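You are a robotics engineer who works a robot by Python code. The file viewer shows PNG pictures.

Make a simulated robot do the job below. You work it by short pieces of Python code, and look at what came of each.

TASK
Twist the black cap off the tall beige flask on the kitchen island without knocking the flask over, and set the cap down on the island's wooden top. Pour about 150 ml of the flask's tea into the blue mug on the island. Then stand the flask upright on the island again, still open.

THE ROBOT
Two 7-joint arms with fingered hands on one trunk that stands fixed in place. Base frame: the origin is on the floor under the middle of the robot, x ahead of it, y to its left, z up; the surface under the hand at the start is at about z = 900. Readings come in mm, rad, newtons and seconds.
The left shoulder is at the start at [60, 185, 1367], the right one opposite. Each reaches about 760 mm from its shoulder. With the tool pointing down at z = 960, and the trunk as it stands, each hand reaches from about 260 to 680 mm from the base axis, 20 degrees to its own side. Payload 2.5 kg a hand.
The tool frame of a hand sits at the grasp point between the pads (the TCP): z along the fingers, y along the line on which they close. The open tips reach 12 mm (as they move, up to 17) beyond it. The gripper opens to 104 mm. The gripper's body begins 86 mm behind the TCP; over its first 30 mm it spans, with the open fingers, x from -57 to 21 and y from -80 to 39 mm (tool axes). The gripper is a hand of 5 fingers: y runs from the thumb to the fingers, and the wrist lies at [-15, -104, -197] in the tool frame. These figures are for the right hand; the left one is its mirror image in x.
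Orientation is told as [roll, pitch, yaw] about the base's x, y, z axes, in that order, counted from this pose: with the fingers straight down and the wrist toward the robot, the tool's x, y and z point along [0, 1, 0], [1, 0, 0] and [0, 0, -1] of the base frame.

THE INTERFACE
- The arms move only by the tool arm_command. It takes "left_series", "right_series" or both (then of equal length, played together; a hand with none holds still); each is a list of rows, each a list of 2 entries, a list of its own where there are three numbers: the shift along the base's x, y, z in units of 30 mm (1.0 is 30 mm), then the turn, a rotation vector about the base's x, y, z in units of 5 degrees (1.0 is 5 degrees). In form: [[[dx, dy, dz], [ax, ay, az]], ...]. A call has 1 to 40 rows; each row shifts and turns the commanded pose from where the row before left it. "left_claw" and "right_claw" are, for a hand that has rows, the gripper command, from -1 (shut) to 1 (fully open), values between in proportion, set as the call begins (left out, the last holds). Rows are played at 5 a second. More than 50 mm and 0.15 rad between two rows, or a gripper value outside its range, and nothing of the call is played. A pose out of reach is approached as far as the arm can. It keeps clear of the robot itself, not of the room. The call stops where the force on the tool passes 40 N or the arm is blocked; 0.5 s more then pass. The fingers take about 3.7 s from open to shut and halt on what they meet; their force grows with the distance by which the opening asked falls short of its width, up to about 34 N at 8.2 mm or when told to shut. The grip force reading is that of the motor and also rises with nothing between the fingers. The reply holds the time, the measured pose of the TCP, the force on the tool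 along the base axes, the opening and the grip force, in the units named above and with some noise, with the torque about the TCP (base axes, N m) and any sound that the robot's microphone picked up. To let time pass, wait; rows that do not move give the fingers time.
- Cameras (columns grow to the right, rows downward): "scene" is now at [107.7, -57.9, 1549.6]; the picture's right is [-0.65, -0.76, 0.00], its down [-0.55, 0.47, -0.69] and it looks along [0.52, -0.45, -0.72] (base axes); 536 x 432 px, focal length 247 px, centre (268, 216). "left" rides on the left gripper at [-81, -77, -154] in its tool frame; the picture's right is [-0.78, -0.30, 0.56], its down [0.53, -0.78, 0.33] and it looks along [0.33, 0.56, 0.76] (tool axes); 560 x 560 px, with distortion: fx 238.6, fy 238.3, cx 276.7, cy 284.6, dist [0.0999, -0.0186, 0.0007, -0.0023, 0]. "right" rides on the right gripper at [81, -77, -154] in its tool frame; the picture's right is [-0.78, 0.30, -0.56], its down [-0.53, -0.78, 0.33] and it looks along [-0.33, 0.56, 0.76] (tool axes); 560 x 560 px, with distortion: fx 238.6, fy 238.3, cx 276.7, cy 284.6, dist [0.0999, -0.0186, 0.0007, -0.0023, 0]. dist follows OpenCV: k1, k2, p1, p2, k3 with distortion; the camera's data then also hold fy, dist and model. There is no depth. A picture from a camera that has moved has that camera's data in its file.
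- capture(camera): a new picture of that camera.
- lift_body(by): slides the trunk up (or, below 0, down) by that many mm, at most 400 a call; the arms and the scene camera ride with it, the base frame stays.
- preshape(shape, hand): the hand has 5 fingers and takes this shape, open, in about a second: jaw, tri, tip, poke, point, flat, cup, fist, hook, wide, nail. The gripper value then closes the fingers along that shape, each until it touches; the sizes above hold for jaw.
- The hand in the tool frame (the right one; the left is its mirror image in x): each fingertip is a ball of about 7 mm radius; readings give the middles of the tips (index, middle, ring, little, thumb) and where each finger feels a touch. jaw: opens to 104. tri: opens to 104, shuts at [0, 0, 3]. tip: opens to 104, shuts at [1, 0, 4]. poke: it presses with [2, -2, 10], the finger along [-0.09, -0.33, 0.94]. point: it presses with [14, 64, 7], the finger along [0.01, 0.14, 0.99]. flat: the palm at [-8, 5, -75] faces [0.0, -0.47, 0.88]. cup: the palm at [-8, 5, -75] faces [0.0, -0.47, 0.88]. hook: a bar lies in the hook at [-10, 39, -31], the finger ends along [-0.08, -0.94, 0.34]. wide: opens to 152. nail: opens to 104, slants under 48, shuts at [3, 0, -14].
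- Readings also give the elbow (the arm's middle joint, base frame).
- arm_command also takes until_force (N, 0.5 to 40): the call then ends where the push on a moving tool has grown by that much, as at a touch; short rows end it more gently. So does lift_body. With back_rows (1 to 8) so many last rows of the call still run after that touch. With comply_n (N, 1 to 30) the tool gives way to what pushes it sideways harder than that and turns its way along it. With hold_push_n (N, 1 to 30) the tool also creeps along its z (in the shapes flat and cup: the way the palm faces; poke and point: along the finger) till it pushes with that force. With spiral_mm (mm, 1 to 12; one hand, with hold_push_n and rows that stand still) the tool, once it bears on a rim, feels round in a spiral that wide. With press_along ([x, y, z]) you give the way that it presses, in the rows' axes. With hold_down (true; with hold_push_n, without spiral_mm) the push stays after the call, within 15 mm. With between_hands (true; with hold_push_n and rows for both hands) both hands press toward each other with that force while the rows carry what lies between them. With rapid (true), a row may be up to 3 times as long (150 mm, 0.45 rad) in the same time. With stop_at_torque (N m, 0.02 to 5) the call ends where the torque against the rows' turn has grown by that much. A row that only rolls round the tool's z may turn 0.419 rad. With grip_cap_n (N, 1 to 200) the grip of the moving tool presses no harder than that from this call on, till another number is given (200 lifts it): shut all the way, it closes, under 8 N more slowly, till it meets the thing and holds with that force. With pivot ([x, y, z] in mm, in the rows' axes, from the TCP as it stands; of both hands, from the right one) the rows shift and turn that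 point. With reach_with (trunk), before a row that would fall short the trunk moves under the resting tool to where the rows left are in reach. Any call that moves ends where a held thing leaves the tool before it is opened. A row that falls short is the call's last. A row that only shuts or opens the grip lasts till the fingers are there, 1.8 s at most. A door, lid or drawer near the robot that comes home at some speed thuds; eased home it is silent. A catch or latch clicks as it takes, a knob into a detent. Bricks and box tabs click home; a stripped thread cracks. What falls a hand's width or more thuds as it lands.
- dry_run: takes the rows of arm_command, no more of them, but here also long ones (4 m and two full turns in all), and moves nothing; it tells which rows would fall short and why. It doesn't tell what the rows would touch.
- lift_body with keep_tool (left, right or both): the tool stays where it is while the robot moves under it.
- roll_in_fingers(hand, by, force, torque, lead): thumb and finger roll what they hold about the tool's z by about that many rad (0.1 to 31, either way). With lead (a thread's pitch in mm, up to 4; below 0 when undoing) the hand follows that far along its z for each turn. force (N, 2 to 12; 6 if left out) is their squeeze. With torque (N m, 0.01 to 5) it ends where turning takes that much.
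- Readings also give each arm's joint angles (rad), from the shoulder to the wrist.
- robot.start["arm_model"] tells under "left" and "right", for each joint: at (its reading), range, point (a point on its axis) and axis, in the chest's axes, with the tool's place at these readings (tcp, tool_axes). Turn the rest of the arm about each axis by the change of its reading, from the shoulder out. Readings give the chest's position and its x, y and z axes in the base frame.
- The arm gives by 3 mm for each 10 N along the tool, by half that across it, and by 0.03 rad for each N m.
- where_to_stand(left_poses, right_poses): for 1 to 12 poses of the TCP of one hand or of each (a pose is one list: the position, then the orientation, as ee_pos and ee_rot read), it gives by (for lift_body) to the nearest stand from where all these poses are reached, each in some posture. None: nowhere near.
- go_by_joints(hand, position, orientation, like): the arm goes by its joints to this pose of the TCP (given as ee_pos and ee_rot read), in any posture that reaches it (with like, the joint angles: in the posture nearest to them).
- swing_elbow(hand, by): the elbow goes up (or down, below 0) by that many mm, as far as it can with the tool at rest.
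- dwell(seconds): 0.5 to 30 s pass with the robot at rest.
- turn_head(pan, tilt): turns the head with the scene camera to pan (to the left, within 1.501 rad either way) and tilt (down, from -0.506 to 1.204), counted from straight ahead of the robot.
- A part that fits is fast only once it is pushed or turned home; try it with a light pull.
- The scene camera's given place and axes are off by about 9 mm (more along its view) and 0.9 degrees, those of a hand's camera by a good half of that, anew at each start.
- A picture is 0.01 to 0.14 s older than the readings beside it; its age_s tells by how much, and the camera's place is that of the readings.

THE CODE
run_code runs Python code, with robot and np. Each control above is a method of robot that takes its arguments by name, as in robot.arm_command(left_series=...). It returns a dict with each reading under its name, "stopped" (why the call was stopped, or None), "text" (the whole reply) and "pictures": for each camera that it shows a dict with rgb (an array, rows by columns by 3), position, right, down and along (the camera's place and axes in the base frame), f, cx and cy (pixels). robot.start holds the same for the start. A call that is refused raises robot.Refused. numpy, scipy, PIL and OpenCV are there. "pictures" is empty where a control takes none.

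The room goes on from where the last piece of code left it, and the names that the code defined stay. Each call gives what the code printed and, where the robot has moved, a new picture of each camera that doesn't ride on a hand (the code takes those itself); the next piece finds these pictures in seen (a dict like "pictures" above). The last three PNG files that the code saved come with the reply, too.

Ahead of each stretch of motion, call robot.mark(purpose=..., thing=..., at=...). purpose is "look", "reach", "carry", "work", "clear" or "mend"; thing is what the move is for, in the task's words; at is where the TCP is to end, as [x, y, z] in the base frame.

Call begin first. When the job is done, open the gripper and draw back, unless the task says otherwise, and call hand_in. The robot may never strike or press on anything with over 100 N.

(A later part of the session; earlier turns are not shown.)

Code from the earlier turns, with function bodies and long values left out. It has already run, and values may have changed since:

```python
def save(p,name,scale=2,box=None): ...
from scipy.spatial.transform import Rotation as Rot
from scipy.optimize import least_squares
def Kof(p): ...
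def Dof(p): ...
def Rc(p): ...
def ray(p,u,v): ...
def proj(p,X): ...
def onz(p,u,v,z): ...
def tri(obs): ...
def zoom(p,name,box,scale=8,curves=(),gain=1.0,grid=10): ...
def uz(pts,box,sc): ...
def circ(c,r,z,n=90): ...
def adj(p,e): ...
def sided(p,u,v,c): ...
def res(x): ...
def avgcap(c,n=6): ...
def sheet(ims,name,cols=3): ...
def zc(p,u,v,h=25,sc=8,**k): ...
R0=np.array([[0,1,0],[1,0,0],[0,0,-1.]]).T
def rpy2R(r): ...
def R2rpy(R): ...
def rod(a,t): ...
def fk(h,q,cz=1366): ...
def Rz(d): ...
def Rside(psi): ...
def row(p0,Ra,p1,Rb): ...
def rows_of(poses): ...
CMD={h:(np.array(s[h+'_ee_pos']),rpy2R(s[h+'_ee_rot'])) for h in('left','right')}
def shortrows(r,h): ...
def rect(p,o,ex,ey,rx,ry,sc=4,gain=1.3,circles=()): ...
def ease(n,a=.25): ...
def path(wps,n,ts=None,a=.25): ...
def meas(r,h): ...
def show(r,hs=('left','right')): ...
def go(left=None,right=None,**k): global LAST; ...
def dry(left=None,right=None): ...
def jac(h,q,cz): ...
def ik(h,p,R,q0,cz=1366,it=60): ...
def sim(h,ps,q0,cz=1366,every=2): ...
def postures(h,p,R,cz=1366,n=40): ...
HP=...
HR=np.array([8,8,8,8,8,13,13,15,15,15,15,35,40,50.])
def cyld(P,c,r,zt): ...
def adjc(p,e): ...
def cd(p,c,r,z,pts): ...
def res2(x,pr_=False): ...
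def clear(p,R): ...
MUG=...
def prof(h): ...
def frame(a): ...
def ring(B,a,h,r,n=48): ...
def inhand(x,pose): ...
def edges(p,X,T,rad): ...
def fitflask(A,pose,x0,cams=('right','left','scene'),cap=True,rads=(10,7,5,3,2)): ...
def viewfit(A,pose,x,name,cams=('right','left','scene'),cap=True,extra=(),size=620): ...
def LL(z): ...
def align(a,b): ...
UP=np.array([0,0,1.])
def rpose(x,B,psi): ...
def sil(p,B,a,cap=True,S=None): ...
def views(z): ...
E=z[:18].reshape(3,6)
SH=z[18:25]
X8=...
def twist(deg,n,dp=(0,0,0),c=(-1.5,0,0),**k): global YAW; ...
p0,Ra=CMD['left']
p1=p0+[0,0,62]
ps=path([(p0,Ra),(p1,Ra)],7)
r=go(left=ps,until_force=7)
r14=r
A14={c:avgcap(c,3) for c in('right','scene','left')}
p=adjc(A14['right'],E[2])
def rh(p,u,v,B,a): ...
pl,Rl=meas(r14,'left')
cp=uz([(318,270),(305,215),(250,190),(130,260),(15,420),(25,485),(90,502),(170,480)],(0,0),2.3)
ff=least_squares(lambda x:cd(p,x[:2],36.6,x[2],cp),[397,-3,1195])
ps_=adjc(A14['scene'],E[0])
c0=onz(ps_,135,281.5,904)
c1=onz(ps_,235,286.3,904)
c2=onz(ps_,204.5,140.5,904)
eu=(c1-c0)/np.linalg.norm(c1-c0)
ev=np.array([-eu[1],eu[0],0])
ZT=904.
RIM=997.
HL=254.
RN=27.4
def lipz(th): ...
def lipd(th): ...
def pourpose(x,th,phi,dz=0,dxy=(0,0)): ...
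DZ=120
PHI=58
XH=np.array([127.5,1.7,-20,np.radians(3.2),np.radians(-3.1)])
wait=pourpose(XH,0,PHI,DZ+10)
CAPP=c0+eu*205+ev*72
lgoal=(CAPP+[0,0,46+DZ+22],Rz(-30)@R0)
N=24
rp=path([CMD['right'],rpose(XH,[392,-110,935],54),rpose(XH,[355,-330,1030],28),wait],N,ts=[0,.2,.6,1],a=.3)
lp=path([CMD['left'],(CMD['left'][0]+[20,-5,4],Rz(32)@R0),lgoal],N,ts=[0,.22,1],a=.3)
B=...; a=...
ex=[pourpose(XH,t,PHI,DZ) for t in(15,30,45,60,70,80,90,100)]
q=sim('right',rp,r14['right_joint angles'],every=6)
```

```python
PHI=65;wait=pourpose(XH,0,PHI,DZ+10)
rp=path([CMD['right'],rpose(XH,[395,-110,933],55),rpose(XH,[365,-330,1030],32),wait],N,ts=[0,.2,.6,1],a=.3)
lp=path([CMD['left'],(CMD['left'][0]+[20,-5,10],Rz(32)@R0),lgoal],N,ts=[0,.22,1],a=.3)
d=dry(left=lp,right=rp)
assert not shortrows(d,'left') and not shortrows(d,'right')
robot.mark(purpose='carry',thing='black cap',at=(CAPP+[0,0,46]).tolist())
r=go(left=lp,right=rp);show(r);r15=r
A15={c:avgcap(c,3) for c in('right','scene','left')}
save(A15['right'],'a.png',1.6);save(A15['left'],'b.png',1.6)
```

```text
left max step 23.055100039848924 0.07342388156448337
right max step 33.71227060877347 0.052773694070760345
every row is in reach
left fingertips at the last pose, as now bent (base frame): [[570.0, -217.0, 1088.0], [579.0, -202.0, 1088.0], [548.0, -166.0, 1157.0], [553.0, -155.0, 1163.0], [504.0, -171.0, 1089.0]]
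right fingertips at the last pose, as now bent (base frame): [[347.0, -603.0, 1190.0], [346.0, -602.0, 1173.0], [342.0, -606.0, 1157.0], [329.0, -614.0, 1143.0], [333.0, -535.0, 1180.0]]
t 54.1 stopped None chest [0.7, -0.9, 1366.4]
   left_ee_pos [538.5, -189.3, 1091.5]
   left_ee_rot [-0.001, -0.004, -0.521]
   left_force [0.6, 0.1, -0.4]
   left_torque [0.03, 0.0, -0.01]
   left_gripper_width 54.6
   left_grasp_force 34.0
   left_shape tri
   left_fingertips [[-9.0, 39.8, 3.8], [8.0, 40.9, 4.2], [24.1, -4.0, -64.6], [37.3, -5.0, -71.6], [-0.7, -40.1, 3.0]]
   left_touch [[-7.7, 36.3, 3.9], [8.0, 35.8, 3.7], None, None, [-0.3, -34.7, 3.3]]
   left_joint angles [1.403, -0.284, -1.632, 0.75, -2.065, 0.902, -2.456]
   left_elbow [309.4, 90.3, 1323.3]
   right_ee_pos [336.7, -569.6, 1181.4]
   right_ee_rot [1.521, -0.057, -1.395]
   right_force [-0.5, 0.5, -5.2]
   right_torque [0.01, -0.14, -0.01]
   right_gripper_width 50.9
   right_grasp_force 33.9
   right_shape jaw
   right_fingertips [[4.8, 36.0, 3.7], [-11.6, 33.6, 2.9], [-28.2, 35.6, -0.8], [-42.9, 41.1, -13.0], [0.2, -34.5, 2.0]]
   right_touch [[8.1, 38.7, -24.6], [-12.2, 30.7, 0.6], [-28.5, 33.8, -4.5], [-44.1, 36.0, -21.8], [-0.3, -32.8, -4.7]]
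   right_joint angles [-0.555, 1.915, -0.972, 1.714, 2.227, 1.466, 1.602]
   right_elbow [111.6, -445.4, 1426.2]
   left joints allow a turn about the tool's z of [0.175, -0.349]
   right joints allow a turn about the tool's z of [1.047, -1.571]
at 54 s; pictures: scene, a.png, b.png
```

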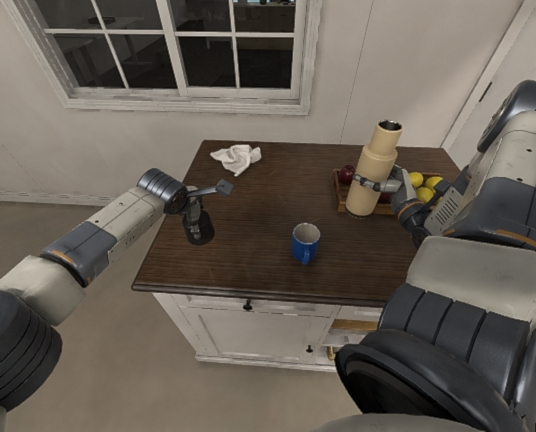

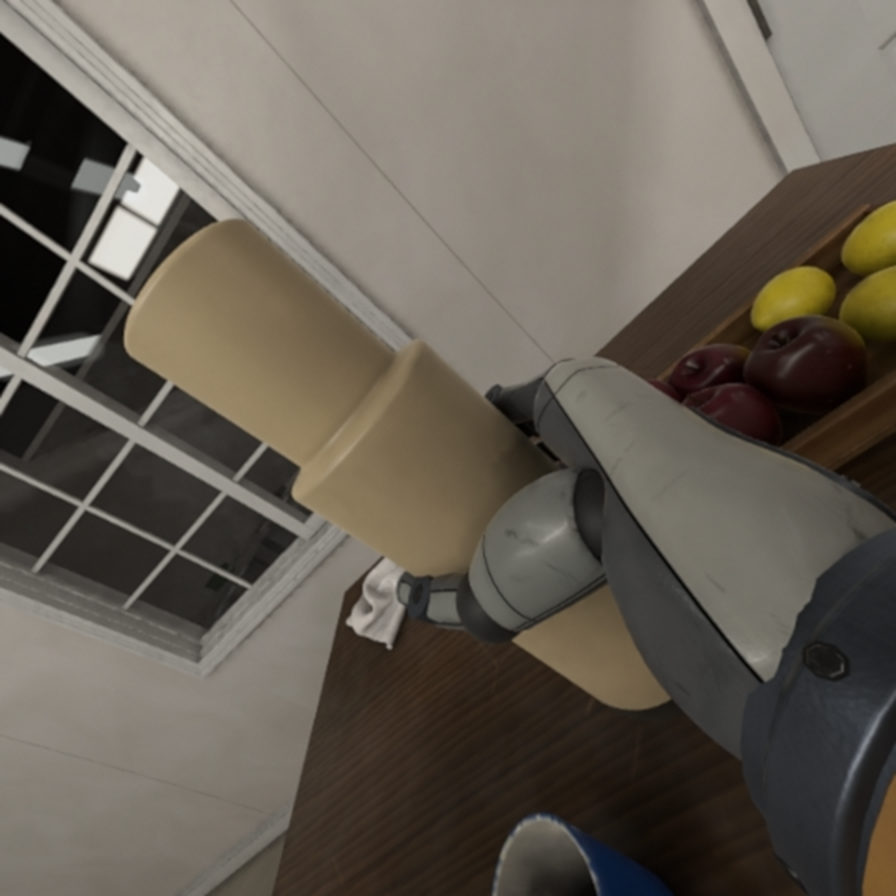

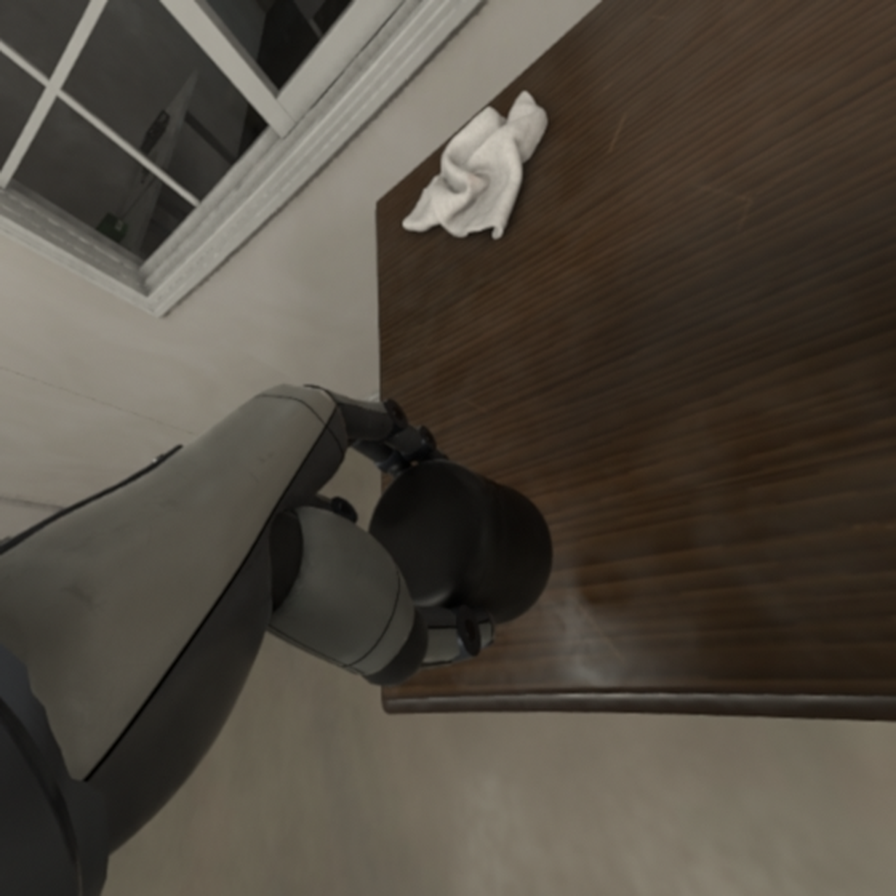

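```python
r=robot.lift_body(by=-DZ);LAST=r;show(r)
for h in CMD: CMD[h]=(CMD[h][0]-[0,0,DZ],CMD[h][1])
assert not r['stopped']
p0,Ra=CMD['left']
ps=[(p0-[0,0,z],Ra) for z in(0,5,10,14,17,19.5,22,24,26,28,30,32)]
r=go(left=ps,until_force=2.5);show(r);r16=r
A16={c:avgcap(c,3) for c in('right','scene','left')}
save(A16['right'],'a.png',1.6);save(A16['left'],'b.png',1.6)
```

```text
t 56.2 stopped None chest [0.2, -0.0, 1248.6]
   left_ee_pos [540.8, -188.9, 973.5]
   left_ee_rot [-0.001, -0.004, -0.521]
   left_force [-0.2, 0.2, -1.0]
   left_torque [-0.03, 0.01, -0.02]
   left_gripper_width 54.6
   left_grasp_force 33.9
   left_shape tri
   left_fingertips [[-9.0, 39.8, 3.8], [8.0, 40.9, 4.2], [24.1, -4.0, -64.6], [37.3, -5.0, -71.6], [-0.7, -40.1, 3.0]]
   left_touch [[-7.7, 36.2, 4.2], [8.1, 35.9, 4.5], None, None, [-0.3, -34.4, 2.5]]
   left_joint angles [1.396, -0.286, -1.618, 0.745, -2.077, 0.906, -2.461]
   left_elbow [306.4, 88.6, 1207.4]
   right_ee_pos [336.8, -569.1, 1062.0]
   right_ee_rot [1.515, -0.055, -1.397]
   right_force [-0.4, 0.2, -5.9]
   right_torque [0.03, -0.13, -0.05]
   right_gripper_width 51.7
   right_grasp_force 33.9
   right_shape jaw
   right_fingertips [[4.8, 36.0, 3.7], [-11.6, 33.6, 2.9], [-28.2, 35.6, -0.8], [-43.3, 39.6, -13.4], [0.6, -34.5, 1.9]]
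   right_touch [[7.6, 38.5, -24.4], [-11.6, 30.0, 0.4], [-27.4, 33.8, -4.4], [-44.3, 36.2, -21.1], [0.3, -31.2, -5.2]]
   right_joint angles [-0.574, 1.92, -0.963, 1.716, 2.234, 1.464, 1.604]
   right_elbow [109.0, -442.0, 1302.4]
t 58.6 stopped stopped in row 9 (left hand): the force on the tool changed by as much as was asked; the commanded pose now lies on the row's line, as far along as the tool got chest [0.2, -0.0, 1248.6]
   left_ee_pos [539.4, -189.5, 948.7]
   left_ee_rot [-0.001, -0.002, -0.523]
   left_force [0.5, -0.8, 1.5]
   left_torque [0.06, 0.06, 0.02]
   left_gripper_width 54.6
   left_grasp_force 33.9
   left_shape tri
   left_fingertips [[-9.0, 39.8, 3.8], [8.0, 40.9, 4.2], [24.1, -4.0, -64.6], [37.3, -5.0, -71.6], [-0.1, -40.4, 2.6]]
   left_touch [[-7.9, 36.1, 3.6], [7.7, 36.0, 3.7], None, None, [0.3, -35.2, 3.2]]
   left_joint angles [1.346, -0.316, -1.642, 0.675, -2.089, 0.853, -2.48]
   left_elbow [304.1, 82.8, 1188.7]
   right_ee_pos [337.0, -569.4, 1061.3]
   right_ee_rot [1.514, -0.055, -1.397]
   right_force [0.2, 0.4, -7.0]
   right_torque [0.05, -0.11, 0.02]
   right_gripper_width 51.7
   right_grasp_force 33.8
   right_shape jaw
   right_fingertips [[6.4, 36.5, 4.0], [-11.6, 33.6, 2.9], [-28.2, 35.6, -0.8], [-42.7, 41.4, -12.8], [0.9, -33.9, 2.0]]
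   right_touch [[7.7, 38.2, -23.6], [-10.8, 30.0, 0.8], [-28.4, 34.9, -3.9], [-43.3, 36.2, -21.7], [0.5, -32.9, -4.9]]
   right_joint angles [-0.574, 1.918, -0.962, 1.714, 2.234, 1.464, 1.604]
   right_elbow [109.0, -442.0, 1302.4]
   left joints allow a turn about the tool's z of [0.175, -0.175]
   stopped in row 9 (left hand) the force on the tool changed by as much as was asked; the commanded pose now lies on the row's line, as far along as the tool got
at 59 s; pictures: scene, a.png, b.png
```

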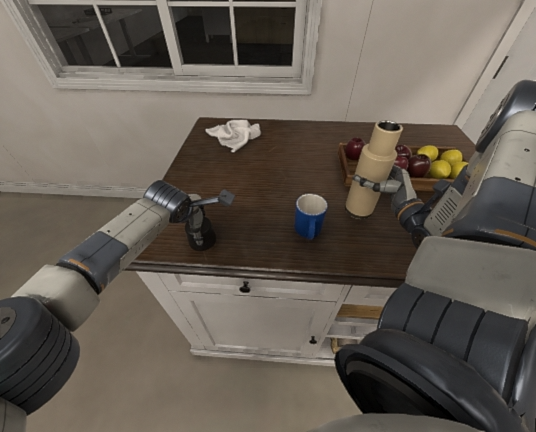

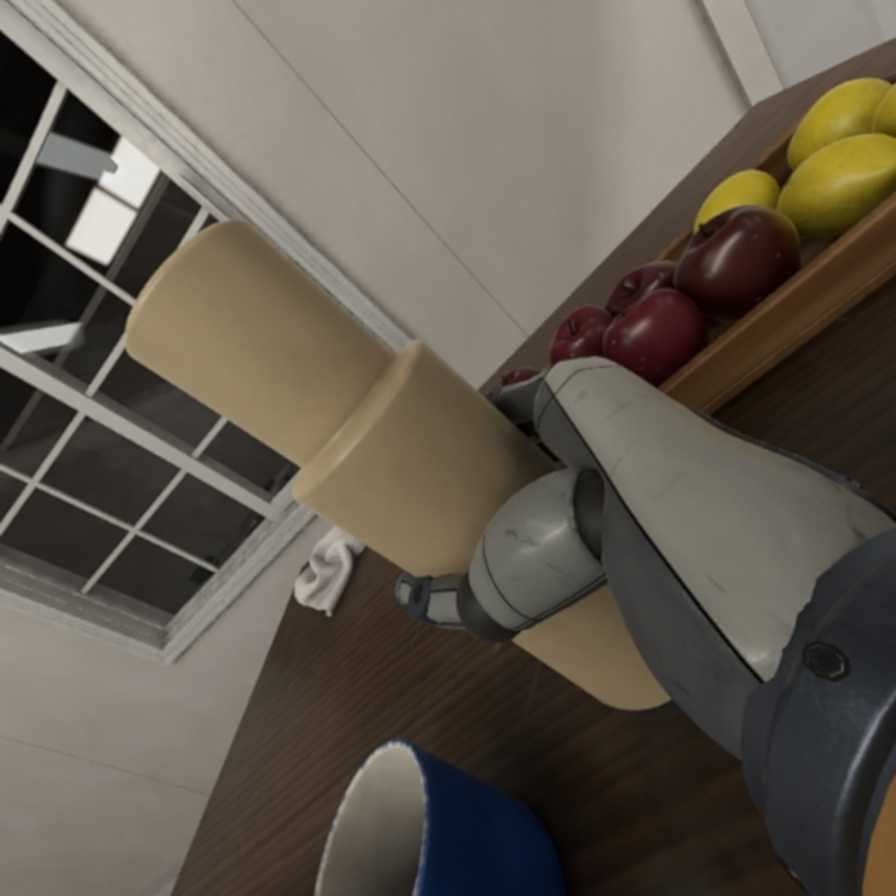

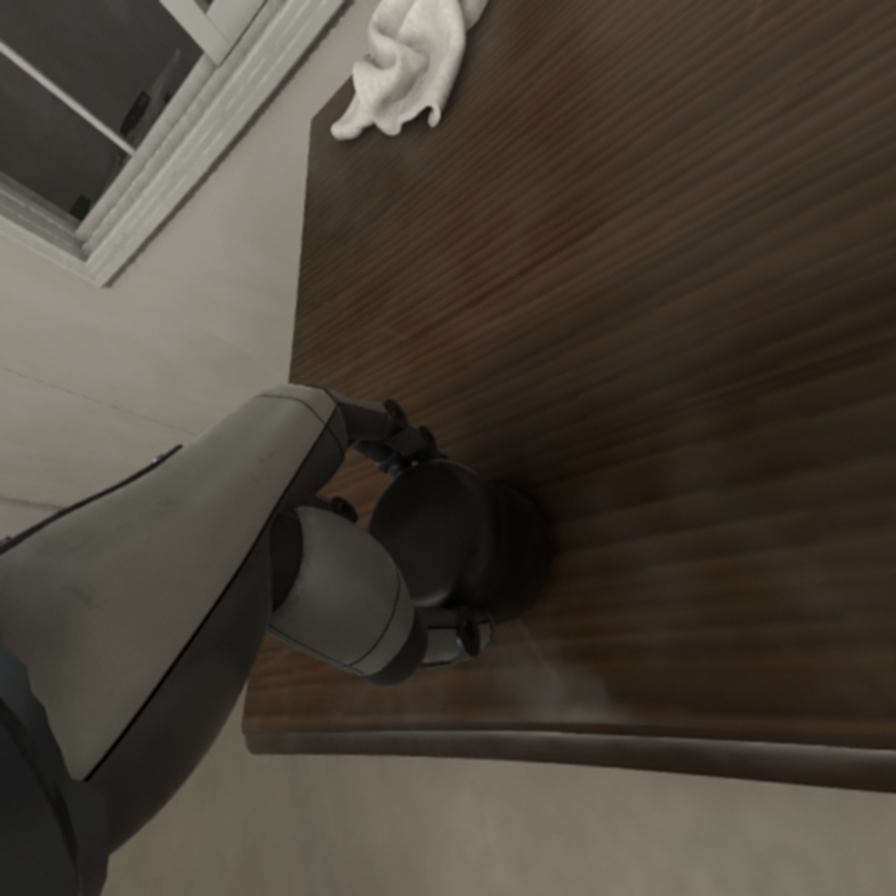

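```python
def camat(h,pose):
    p,R=pose;p0,Ra=meas(r16,h);q=dict(A16[h]);T=R@Ra.T
    q['position']=p+T@(q['position']-p0)
    for k in('right','down','along'): q[k]=T@q[k]
    return q
p0,Ra=CMD['left']
for P,yw,tl in [((490,-200,1100),-45,0),((490,-200,1100),-55,0),((480,-190,1120),-50,0),((490,-215,1090),-45,12),((480,-230,1100),-45,15)]:
    R=Rot.from_euler('x',-tl,degrees=True).as_matrix()@Rz(yw)@R0;q=camat('left',(np.array(P,float),R));uv=proj(q,circ(MUG,40,997));dd=q['position']-np.r_[MUG,997]
    print(P,yw,tl,q['position'].round(),uv.min(0).round(),uv.max(0).round(),np.degrees(np.arctan2(dd[2],np.hypot(*dd[:2]))).round(),proj(q,np.r_[MUG,1060]).round())
    ps=path([(p0,Ra),(p0+[-2,1,45],Ra),(np.array(P,float),R)],10,ts=[0,.35,1]);print(robot.dry_run(left_series=rows_of(ps))['text'][:160])
```

```text
(490, -200, 1100) -45 0 [ 378. -204. 1254.] [460.  99.] [592. 180.] 48.0 [[537.  70.]]
every row is in reach
left fingertips at the last pose, as now bent (base frame): [[512.0, -235.0, 1095.0], [524.0, -223.0, 1095.0], [505.0, -180.0, 1164.0], [5
(490, -200, 1100) -55 0 [ 379. -185. 1254.] [415. 102.] [519. 173.] 46.0 [[465.  77.]]
every row is in reach
left fingertips at the last pose, as now bent (base frame): [[506.0, -238.0, 1095.0], [520.0, -228.0, 1095.0], [508.0, -183.0, 1164.0], [5
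(480, -190, 1120) -50 0 [ 368. -185. 1274.] [428. 114.] [532. 182.] 48.0 [[480.  92.]]
every row is in reach
left fingertips at the last pose, as now bent (base frame): [[499.0, -227.0, 1115.0], [512.0, -216.0, 1115.0], [496.0, -171.0, 1184.0], [5
(490, -215, 1090) -45 12 [ 378. -187. 1241.] [449. 172.] [567. 233.] 44.0 [[517. 142.]]
every row is in reach
left fingertips at the last pose, as now bent (base frame): [[512.0, -250.0, 1092.0], [524.0, -238.0, 1090.0], [505.0, -182.0, 1148.0], [5
(480, -230, 1100) -45 15 [ 368. -194. 1250.] [433. 205.] [539. 261.] 46.0 [[491. 181.]]
every row is in reach
left fingertips at the last pose, as now bent (base frame): [[502.0, -265.0, 1104.0], [514.0, -253.0, 1101.0], [495.0, -194.0, 1156.0], [5
at 59 s; pictures: scene
```

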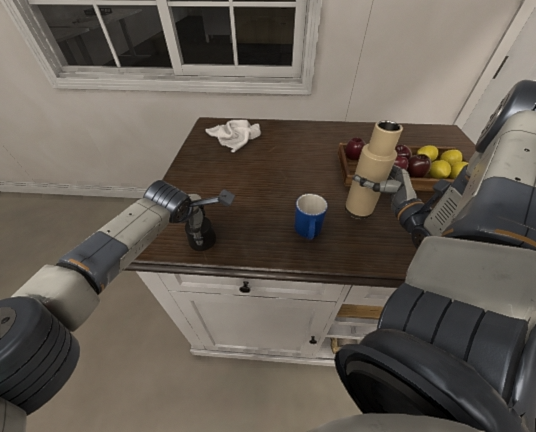

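```python
LREST=(np.array([485,-190,1130.]),Rz(-52)@R0)
robot.mark(purpose='clear',thing='black cap',at=LREST[0].tolist())
r=go(left=[CMD['left']]*2,left_claw=1);print(r['left_gripper_width'],r['right_mean force'])
assert r['left_gripper_width']>85
ps=path([(p0,Ra),(p0+[-2,1,50],Ra),LREST],11,ts=[0,.33,1]);d=dry(left=ps)
r=go(left=ps);show(r,['left'])
robot.mark(purpose='work',thing='tea into the blue mug',at=pourpose(XH,80,PHI)[0].tolist())
r=robot.dwell(seconds=3);show(r,['right']);r17=r;print(r['text'][-400:])
A17={c:avgcap(c,4) for c in('right','scene','left')}
save(A17['left'],'b.png',1.6)
cv=[circ(MUG,40.5,997,50),circ(MUG,35,902,50)]
sheet([zoom(adjc(A17['left'],E[1]),None,(405,105,535,235),5,curves=cv,gain=1.4),zoom(adjc(A17['scene'],E[0]),None,(280,185,345,250),10,curves=cv,gain=1.4),zoom(adjc(A17['right'],E[2]),None,(185,440,365,560),3.6,curves=cv,gain=1.4)],'a.png',2)
```

```text
102.3 [-0.15, 0.05, -6.09]
left max step 24.692600468267006 0.06310056550487589
every row is in reach
left fingertips at the last pose, as now bent (base frame): [[515.0, -242.0, 1126.0], [528.0, -232.0, 1125.0], [500.0, -169.0, 1185.0], [508.0, -161.0, 1192.0], [448.0, -143.0, 1128.0]]
t 62.7 stopped None chest [0.4, 0.1, 1248.2]
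   left_ee_pos [485.2, -189.0, 1128.2]
   left_ee_rot [-0.002, 0.0, -0.909]
   left_force [-0.5, 0.4, 0.5]
   left_torque [0.01, 0.01, 0.01]
   left_gripper_width 102.3
   left_grasp_force 0.0
   left_shape tri
   left_fingertips [[-7.9, 59.9, 3.0], [8.2, 58.9, 4.1], [24.8, -6.8, -54.7], [36.6, -8.4, -61.2], [0.4, -59.8, 0.8]]
   left_joint angles [1.731, -0.105, -1.499, 1.091, -1.655, 1.077, -2.801]
   left_elbow [325.0, 136.3, 1293.7]
   left joints allow a turn about the tool's z of [0.0, -0.873]
t 65.7 stopped None chest [0.3, -0.1, 1248.2]
   right_ee_pos [337.2, -569.4, 1061.3]
   right_ee_rot [1.514, -0.055, -1.397]
   right_force [0.2, 1.5, -6.6]
   right_mean force [0.1, -0.17, -6.2]
   right_torque [0.01, -0.12, -0.02]
   right_gripper_width 51.7
   right_grasp_force 33.7
   right_shape jaw
   right_fingertips [[6.4, 36.5, 4.0], [-11.6, 33.6, 2.9], [-27.2, 36.2, -0.4], [-42.7, 41.4, -12.8], [0.9, -33.9, 2.0]]
   right_touch [[7.8, 38.6, -23.5], [-10.9, 30.6, 1.6], [-27.8, 32.9, -3.9], [-44.3, 36.3, -21.5], [-0.8, -32.2, -4.5]]
   right_joint angles [-0.574, 1.92, -0.963, 1.716, 2.234, 1.464, 1.604]
   right_elbow [110.8, -445.0, 1309.5]
8, 38.6, -23.5], [-10.9, 30.6, 1.6], [-27.8, 32.9, -3.9], [-44.3, 36.3, -21.5], [-0.8, -32.2, -4.5]]
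right_joint angles: [-0.574, 1.92, -0.963, 1.716, 2.234, 1.464, 1.604]
right_elbow: [110.8, -445.0, 1309.5]
trunk travel left (down, up): [-644.0, 296.0]
chest position: [0.3, -0.1, 1248.2]
chest axes: [[1.0, 0.0, -0.0003], [0.0, 1.0, 0.0006], [0.0003, -0.0006, 1.0]]
head pan, tilt: [-0.709, 0.808]
at 66 s; pictures: scene, b.png, a.png
```

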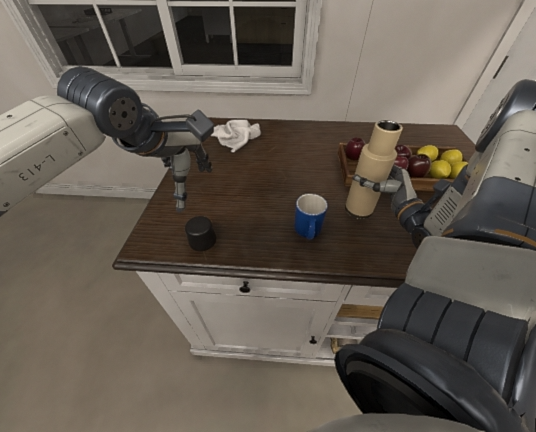

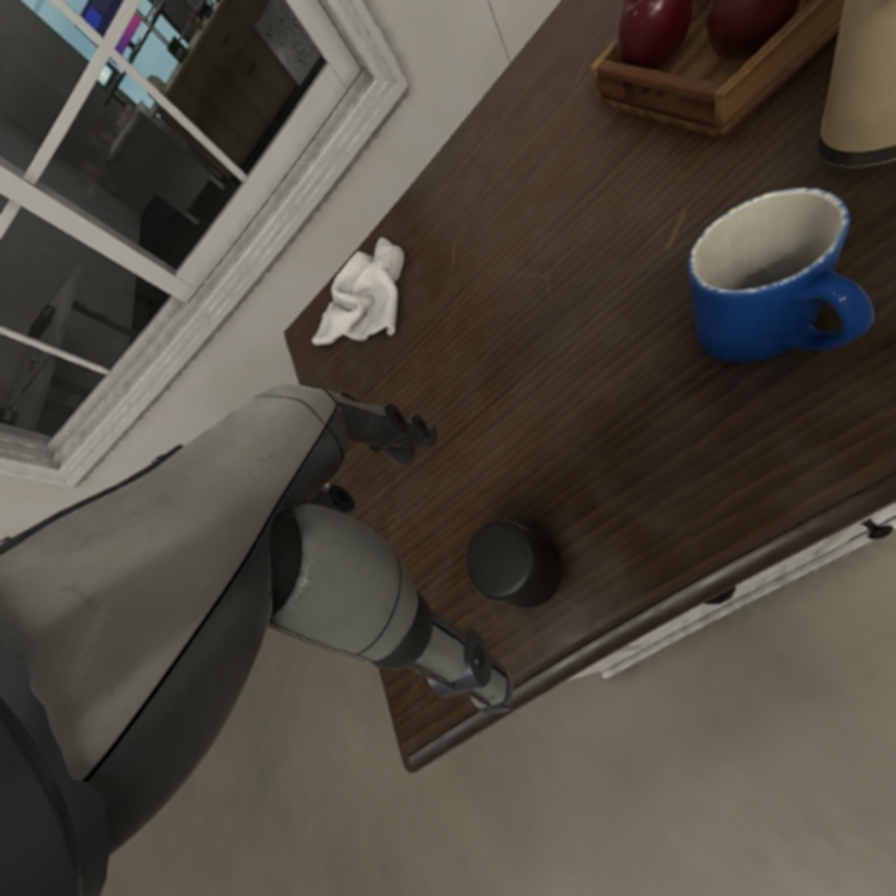

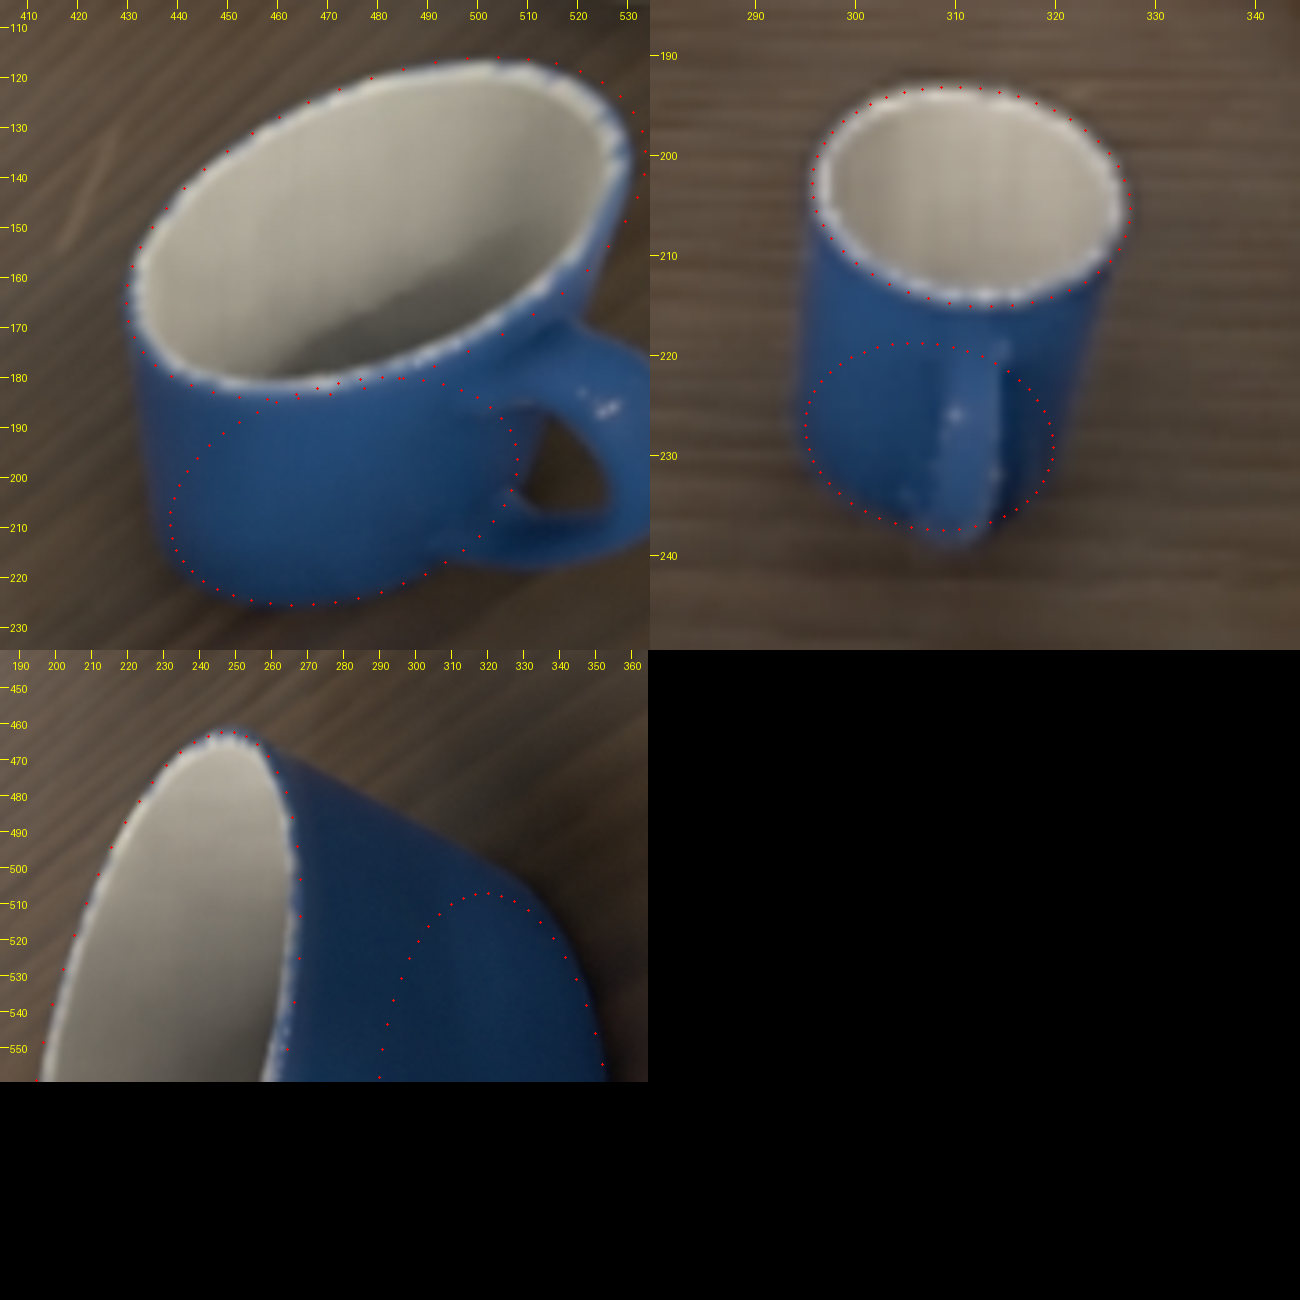

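```python
_sil0=sil
def sil(p,B,a,cap=True,S=None):
    if cap: return _sil0(p,B,a,True,S)
    X,T,ok=_sil0(p,B,a,True,np.array([SH[0],27.4,27.4,27.4,253.6,27.0,197.]));ok=ok.copy();ok[54+48:54+96]=False;return X,T,ok
X17=fitflask(A17,meas(r17,'right'),XH,cap=False,rads=(4,3,2));viewfit(A17,meas(r17,'right'),X17,'a.png',cap=False,cams=('right','scene'))
print(inhand(X17,meas(r17,'right')))
zoom(A17['scene'],'b.png',(365,110,415,160),14,gain=1.8)
```

```text
fit [129.043   0.968 -19.719] [ 2.742 -3.383] med 0.32 204
(array([ 318.404, -574.57 ,  933.431]), array([-0.003,  0.007,  1.   ]))
at 66 s; pictures: a.png, b.png
```

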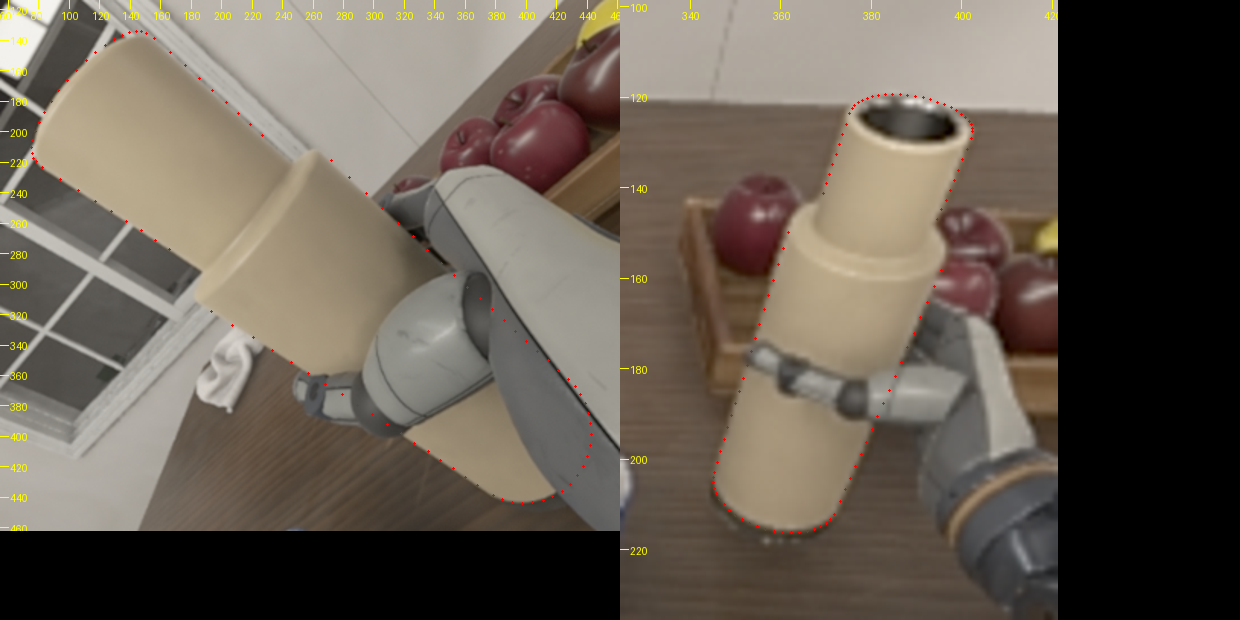

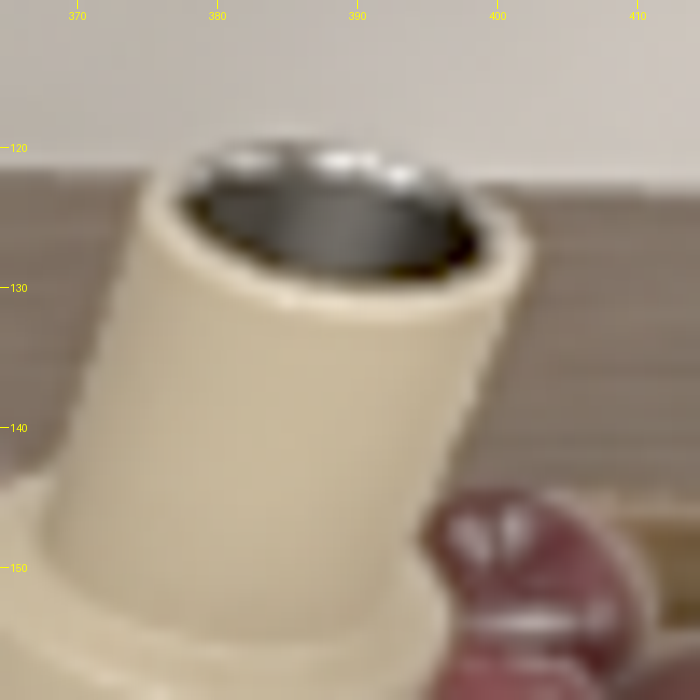

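```python
ZT=902.;MUG=np.array([382.2,-436.7]);XH=np.array([128.6,1.2,-19.8,np.radians(2.9),np.radians(-3.3)])
TH=0
def tilt(th1,n,still=0,a=.3,**k):
    global TH
    us=ease(n,a);s0=pourpose(XH,TH,PHI,**k);dp=CMD['right'][0]-s0[0];dr=Rot.from_matrix(CMD['right'][1]@s0[1].T).as_rotvec();ps=[]
    for u in us:
        p,R=pourpose(XH,TH+(th1-TH)*u,PHI,**k);ps.append((p+dp*(1-u),Rot.from_rotvec(dr*(1-u)).as_matrix()@R))
    ps+=[ps[-1]]*still
    if th1>TH and TH<56:
        d=robot.dry_run(right_series=rows_of(ps));assert not shortrows(d,'right'),d['text']
    r=go(right=ps);TH=th1;return r
def lip(x,pose):
    B,a=inhand(x,pose);n=-(UP-a*(a@UP));n/=np.linalg.norm(n);return B+a*HL+n*RN,np.degrees(np.arccos(a[2]))
def look(n=1,name='a.png',cv=()):
    A={c:avgcap(c,n) for c in('left','scene','right')}
    sheet([zoom(adjc(A['left'],E[1]),None,(390,0,560,230),3.2,curves=cv,gain=1.4,grid=20),zoom(adjc(A['scene'],E[0]),None,(280,135,390,250),6,curves=cv,gain=1.4),zoom(adjc(A['right'],E[2]),None,(0,120,400,560),1.6,curves=cv,gain=1.4,grid=40)],name,3);return A
r=tilt(55,14);show(r,['right']);r18=r
A18=look()
X18=fitflask(A18,meas(r18,'right'),XH,cap=False,rads=(5,3,2));print(lip(X18,meas(r18,'right')),lip(XH,CMD['right']))
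```

```text
t 68.9 stopped None chest [0.3, -0.0, 1248.8]
   right_ee_pos [344.0, -554.7, 1018.5]
   right_ee_rot [0.796, -0.778, -1.079]
   right_force [0.1, -0.9, -6.6]
   right_torque [0.15, -0.21, -0.03]
   right_gripper_width 51.7
   right_grasp_force 34.2
   right_shape jaw
   right_fingertips [[5.5, 35.9, 3.4], [-11.6, 33.6, 2.9], [-27.2, 36.2, -0.4], [-43.4, 38.3, -12.9], [2.2, -35.1, 2.8]]
   right_touch [[8.0, 38.2, -23.8], [-10.0, 29.9, 1.6], [-26.7, 33.0, -3.8], [-42.6, 34.9, -21.5], [0.8, -31.2, -6.1]]
   right_joint angles [-0.75, 1.902, -0.78, 1.737, 2.272, 1.538, 0.583]
   right_elbow [120.0, -445.0, 1294.2]
   right joints allow a turn about the tool's z of [0.873, -4.014]
fit [127.725   0.079 -20.075] [ 4.147 -3.348] med 0.43 200
(array([ 378.204, -446.262, 1080.41 ]), np.float64(54.09900958400306)) (array([ 377.622, -446.518, 1078.371]), np.float64(54.99999999999998))
at 69 s; pictures: scene, a.png
```

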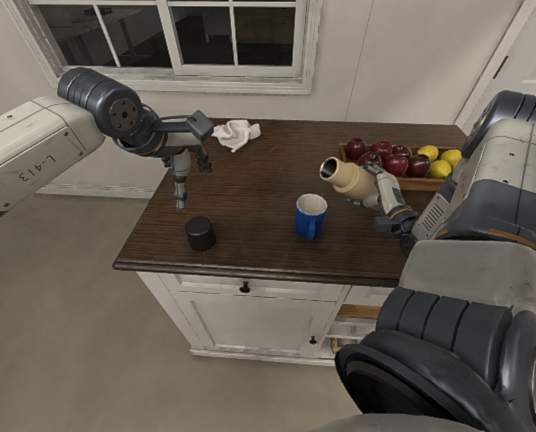

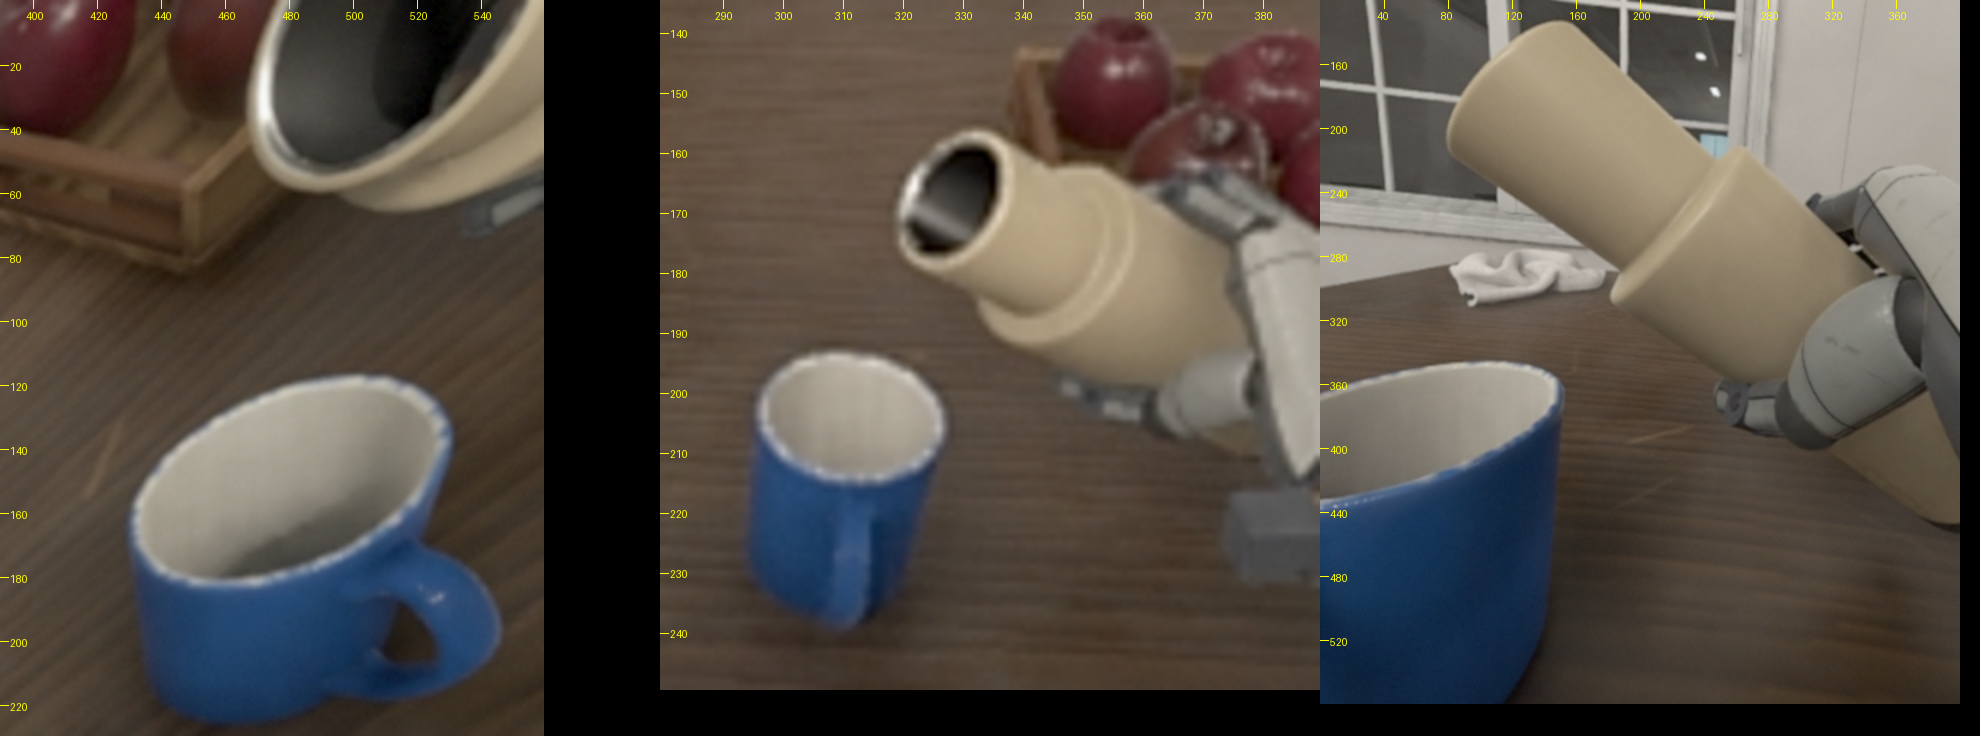

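```python
def inner(x,pose,hs=(254,240,225,210,195),r=23):
    B,a=inhand(x,pose);n=-(UP-a*(a@UP));n/=np.linalg.norm(n);return np.array([B+a*h+n*r for h in hs])
L18=avgcap('left',8)
zoom(adjc(L18,E[1]),'a.png',(460,0,560,75),10,gain=2.2,curves=[inner(X18,meas(r18,'right')),ring(*inhand(X18,meas(r18,'right')),195,23)[0]])
```

```text
at 69 s; pictures: a.png
```

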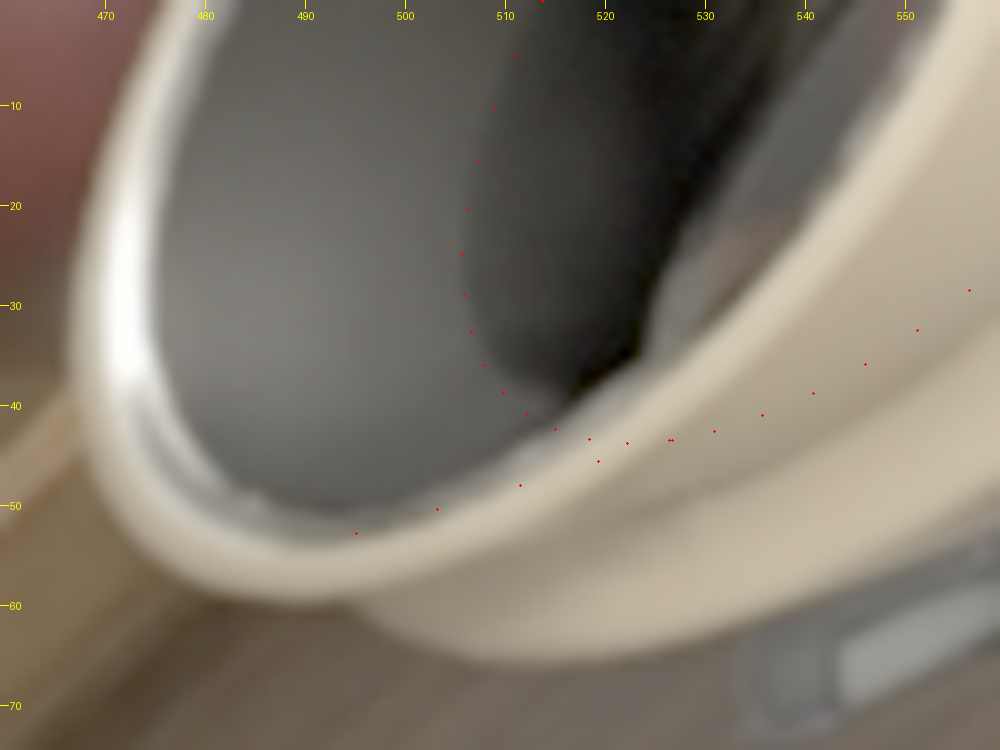

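```python
B,a=inhand(X18,meas(r18,'right'));p=adjc(L18,E[1])
def vol(th,zl,ri,rn=22.5):
    t=np.radians(th);h=np.arange(10,254,.5);r=np.interp(h,[0,186,195,254],[ri,ri,rn,rn]);d=np.clip((zl-h*np.cos(t))/np.sin(t)/r,-1,1)
    return (r*r*(np.arcsin(d)+d*np.sqrt(1-d*d)+np.pi/2)).sum()*.5/1000
for ri in(29,32,34):
    zs=[]
    for u,v in[(524,33),(529.5,19),(542,1)]:
        o,d=ray(p,u,v);rr,h=rh(p,u,v,B,a);T=np.linspace(50,900,5000);i=rr.argmin();t=np.interp(ri,rr[i:],T[i:]);zs.append((o+t*d-B)[2])
    print(ri,np.round(zs),vol(54.5,np.mean(zs),ri),[(th,round(vol(th,254*np.cos(np.radians(th))-22.5*np.sin(np.radians(th)),ri))) for th in(68,72,74,76,78,80,82,84,86,88)])
```

```text
29 [68. 67. 66.] 277.72409543499225 [(68, 472), (72, 439), (74, 415), (76, 385), (78, 345), (80, 292), (82, 236), (84, 178), (86, 122), (88, 71)]
32 [61. 61. 60.] 305.6106332841338 [(68, 564), (72, 523), (74, 495), (76, 458), (78, 409), (80, 350), (82, 286), (84, 223), (86, 161), (88, 103)]
34 [57. 57. 57.] 320.7750508531514 [(68, 630), (72, 584), (74, 551), (76, 510), (78, 454), (80, 390), (82, 323), (84, 255), (86, 189), (88, 128)]
at 69 s; pictures: none, as the robot has not moved
```

```python
XH=np.array([128.2,.5,-20,np.radians(3.7),np.radians(-3.3)])
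r=tilt(77,12,still=0);show(r,['right']);r19=r
A19=look(2)
X19=fitflask(A19,meas(r19,'right'),XH,cap=False,rads=(5,3,2));print(lip(X19,meas(r19,'right')),lip(XH,CMD['right']))
zoom(adjc(A19['left'],E[1]),'b.png',(420,40,560,190),6,gain=1.8,curves=[inner(X19,meas(r19,'right'))])
```

```text
t 71.7 stopped None chest [0.3, -0.1, 1248.8]
   right_ee_pos [339.4, -570.2, 1006.1]
   right_ee_rot [0.246, -0.945, -0.649]
   right_force [-0.2, -0.5, -6.0]
   right_torque [0.16, -0.19, -0.01]
   right_gripper_width 51.7
   right_grasp_force 34.1
   right_shape jaw
   right_fingertips [[6.6, 36.1, 4.2], [-11.6, 33.6, 2.9], [-27.2, 36.2, -0.4], [-42.7, 39.7, -13.1], [-0.2, -35.0, 2.4]]
   right_touch [[8.3, 37.3, -24.4], [-10.5, 30.0, 0.8], [-26.8, 32.5, -3.7], [-44.1, 35.5, -20.6], [-0.3, -31.9, -6.5]]
   right_joint angles [-0.798, 1.897, -0.756, 1.698, 2.258, 1.55, 0.223]
   right_elbow [124.0, -444.9, 1288.2]
   right joints allow a turn about the tool's z of [0.873, -6.283]
fit [127.092   0.704 -21.801] [ 3.923 -2.926] med 0.42 222
(array([ 378.824, -447.185, 1021.09 ]), np.float64(76.91894610085858)) (array([ 377.495, -446.79 , 1020.5  ]), np.float64(77.0))
at 72 s; pictures: scene, a.png, b.png
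```

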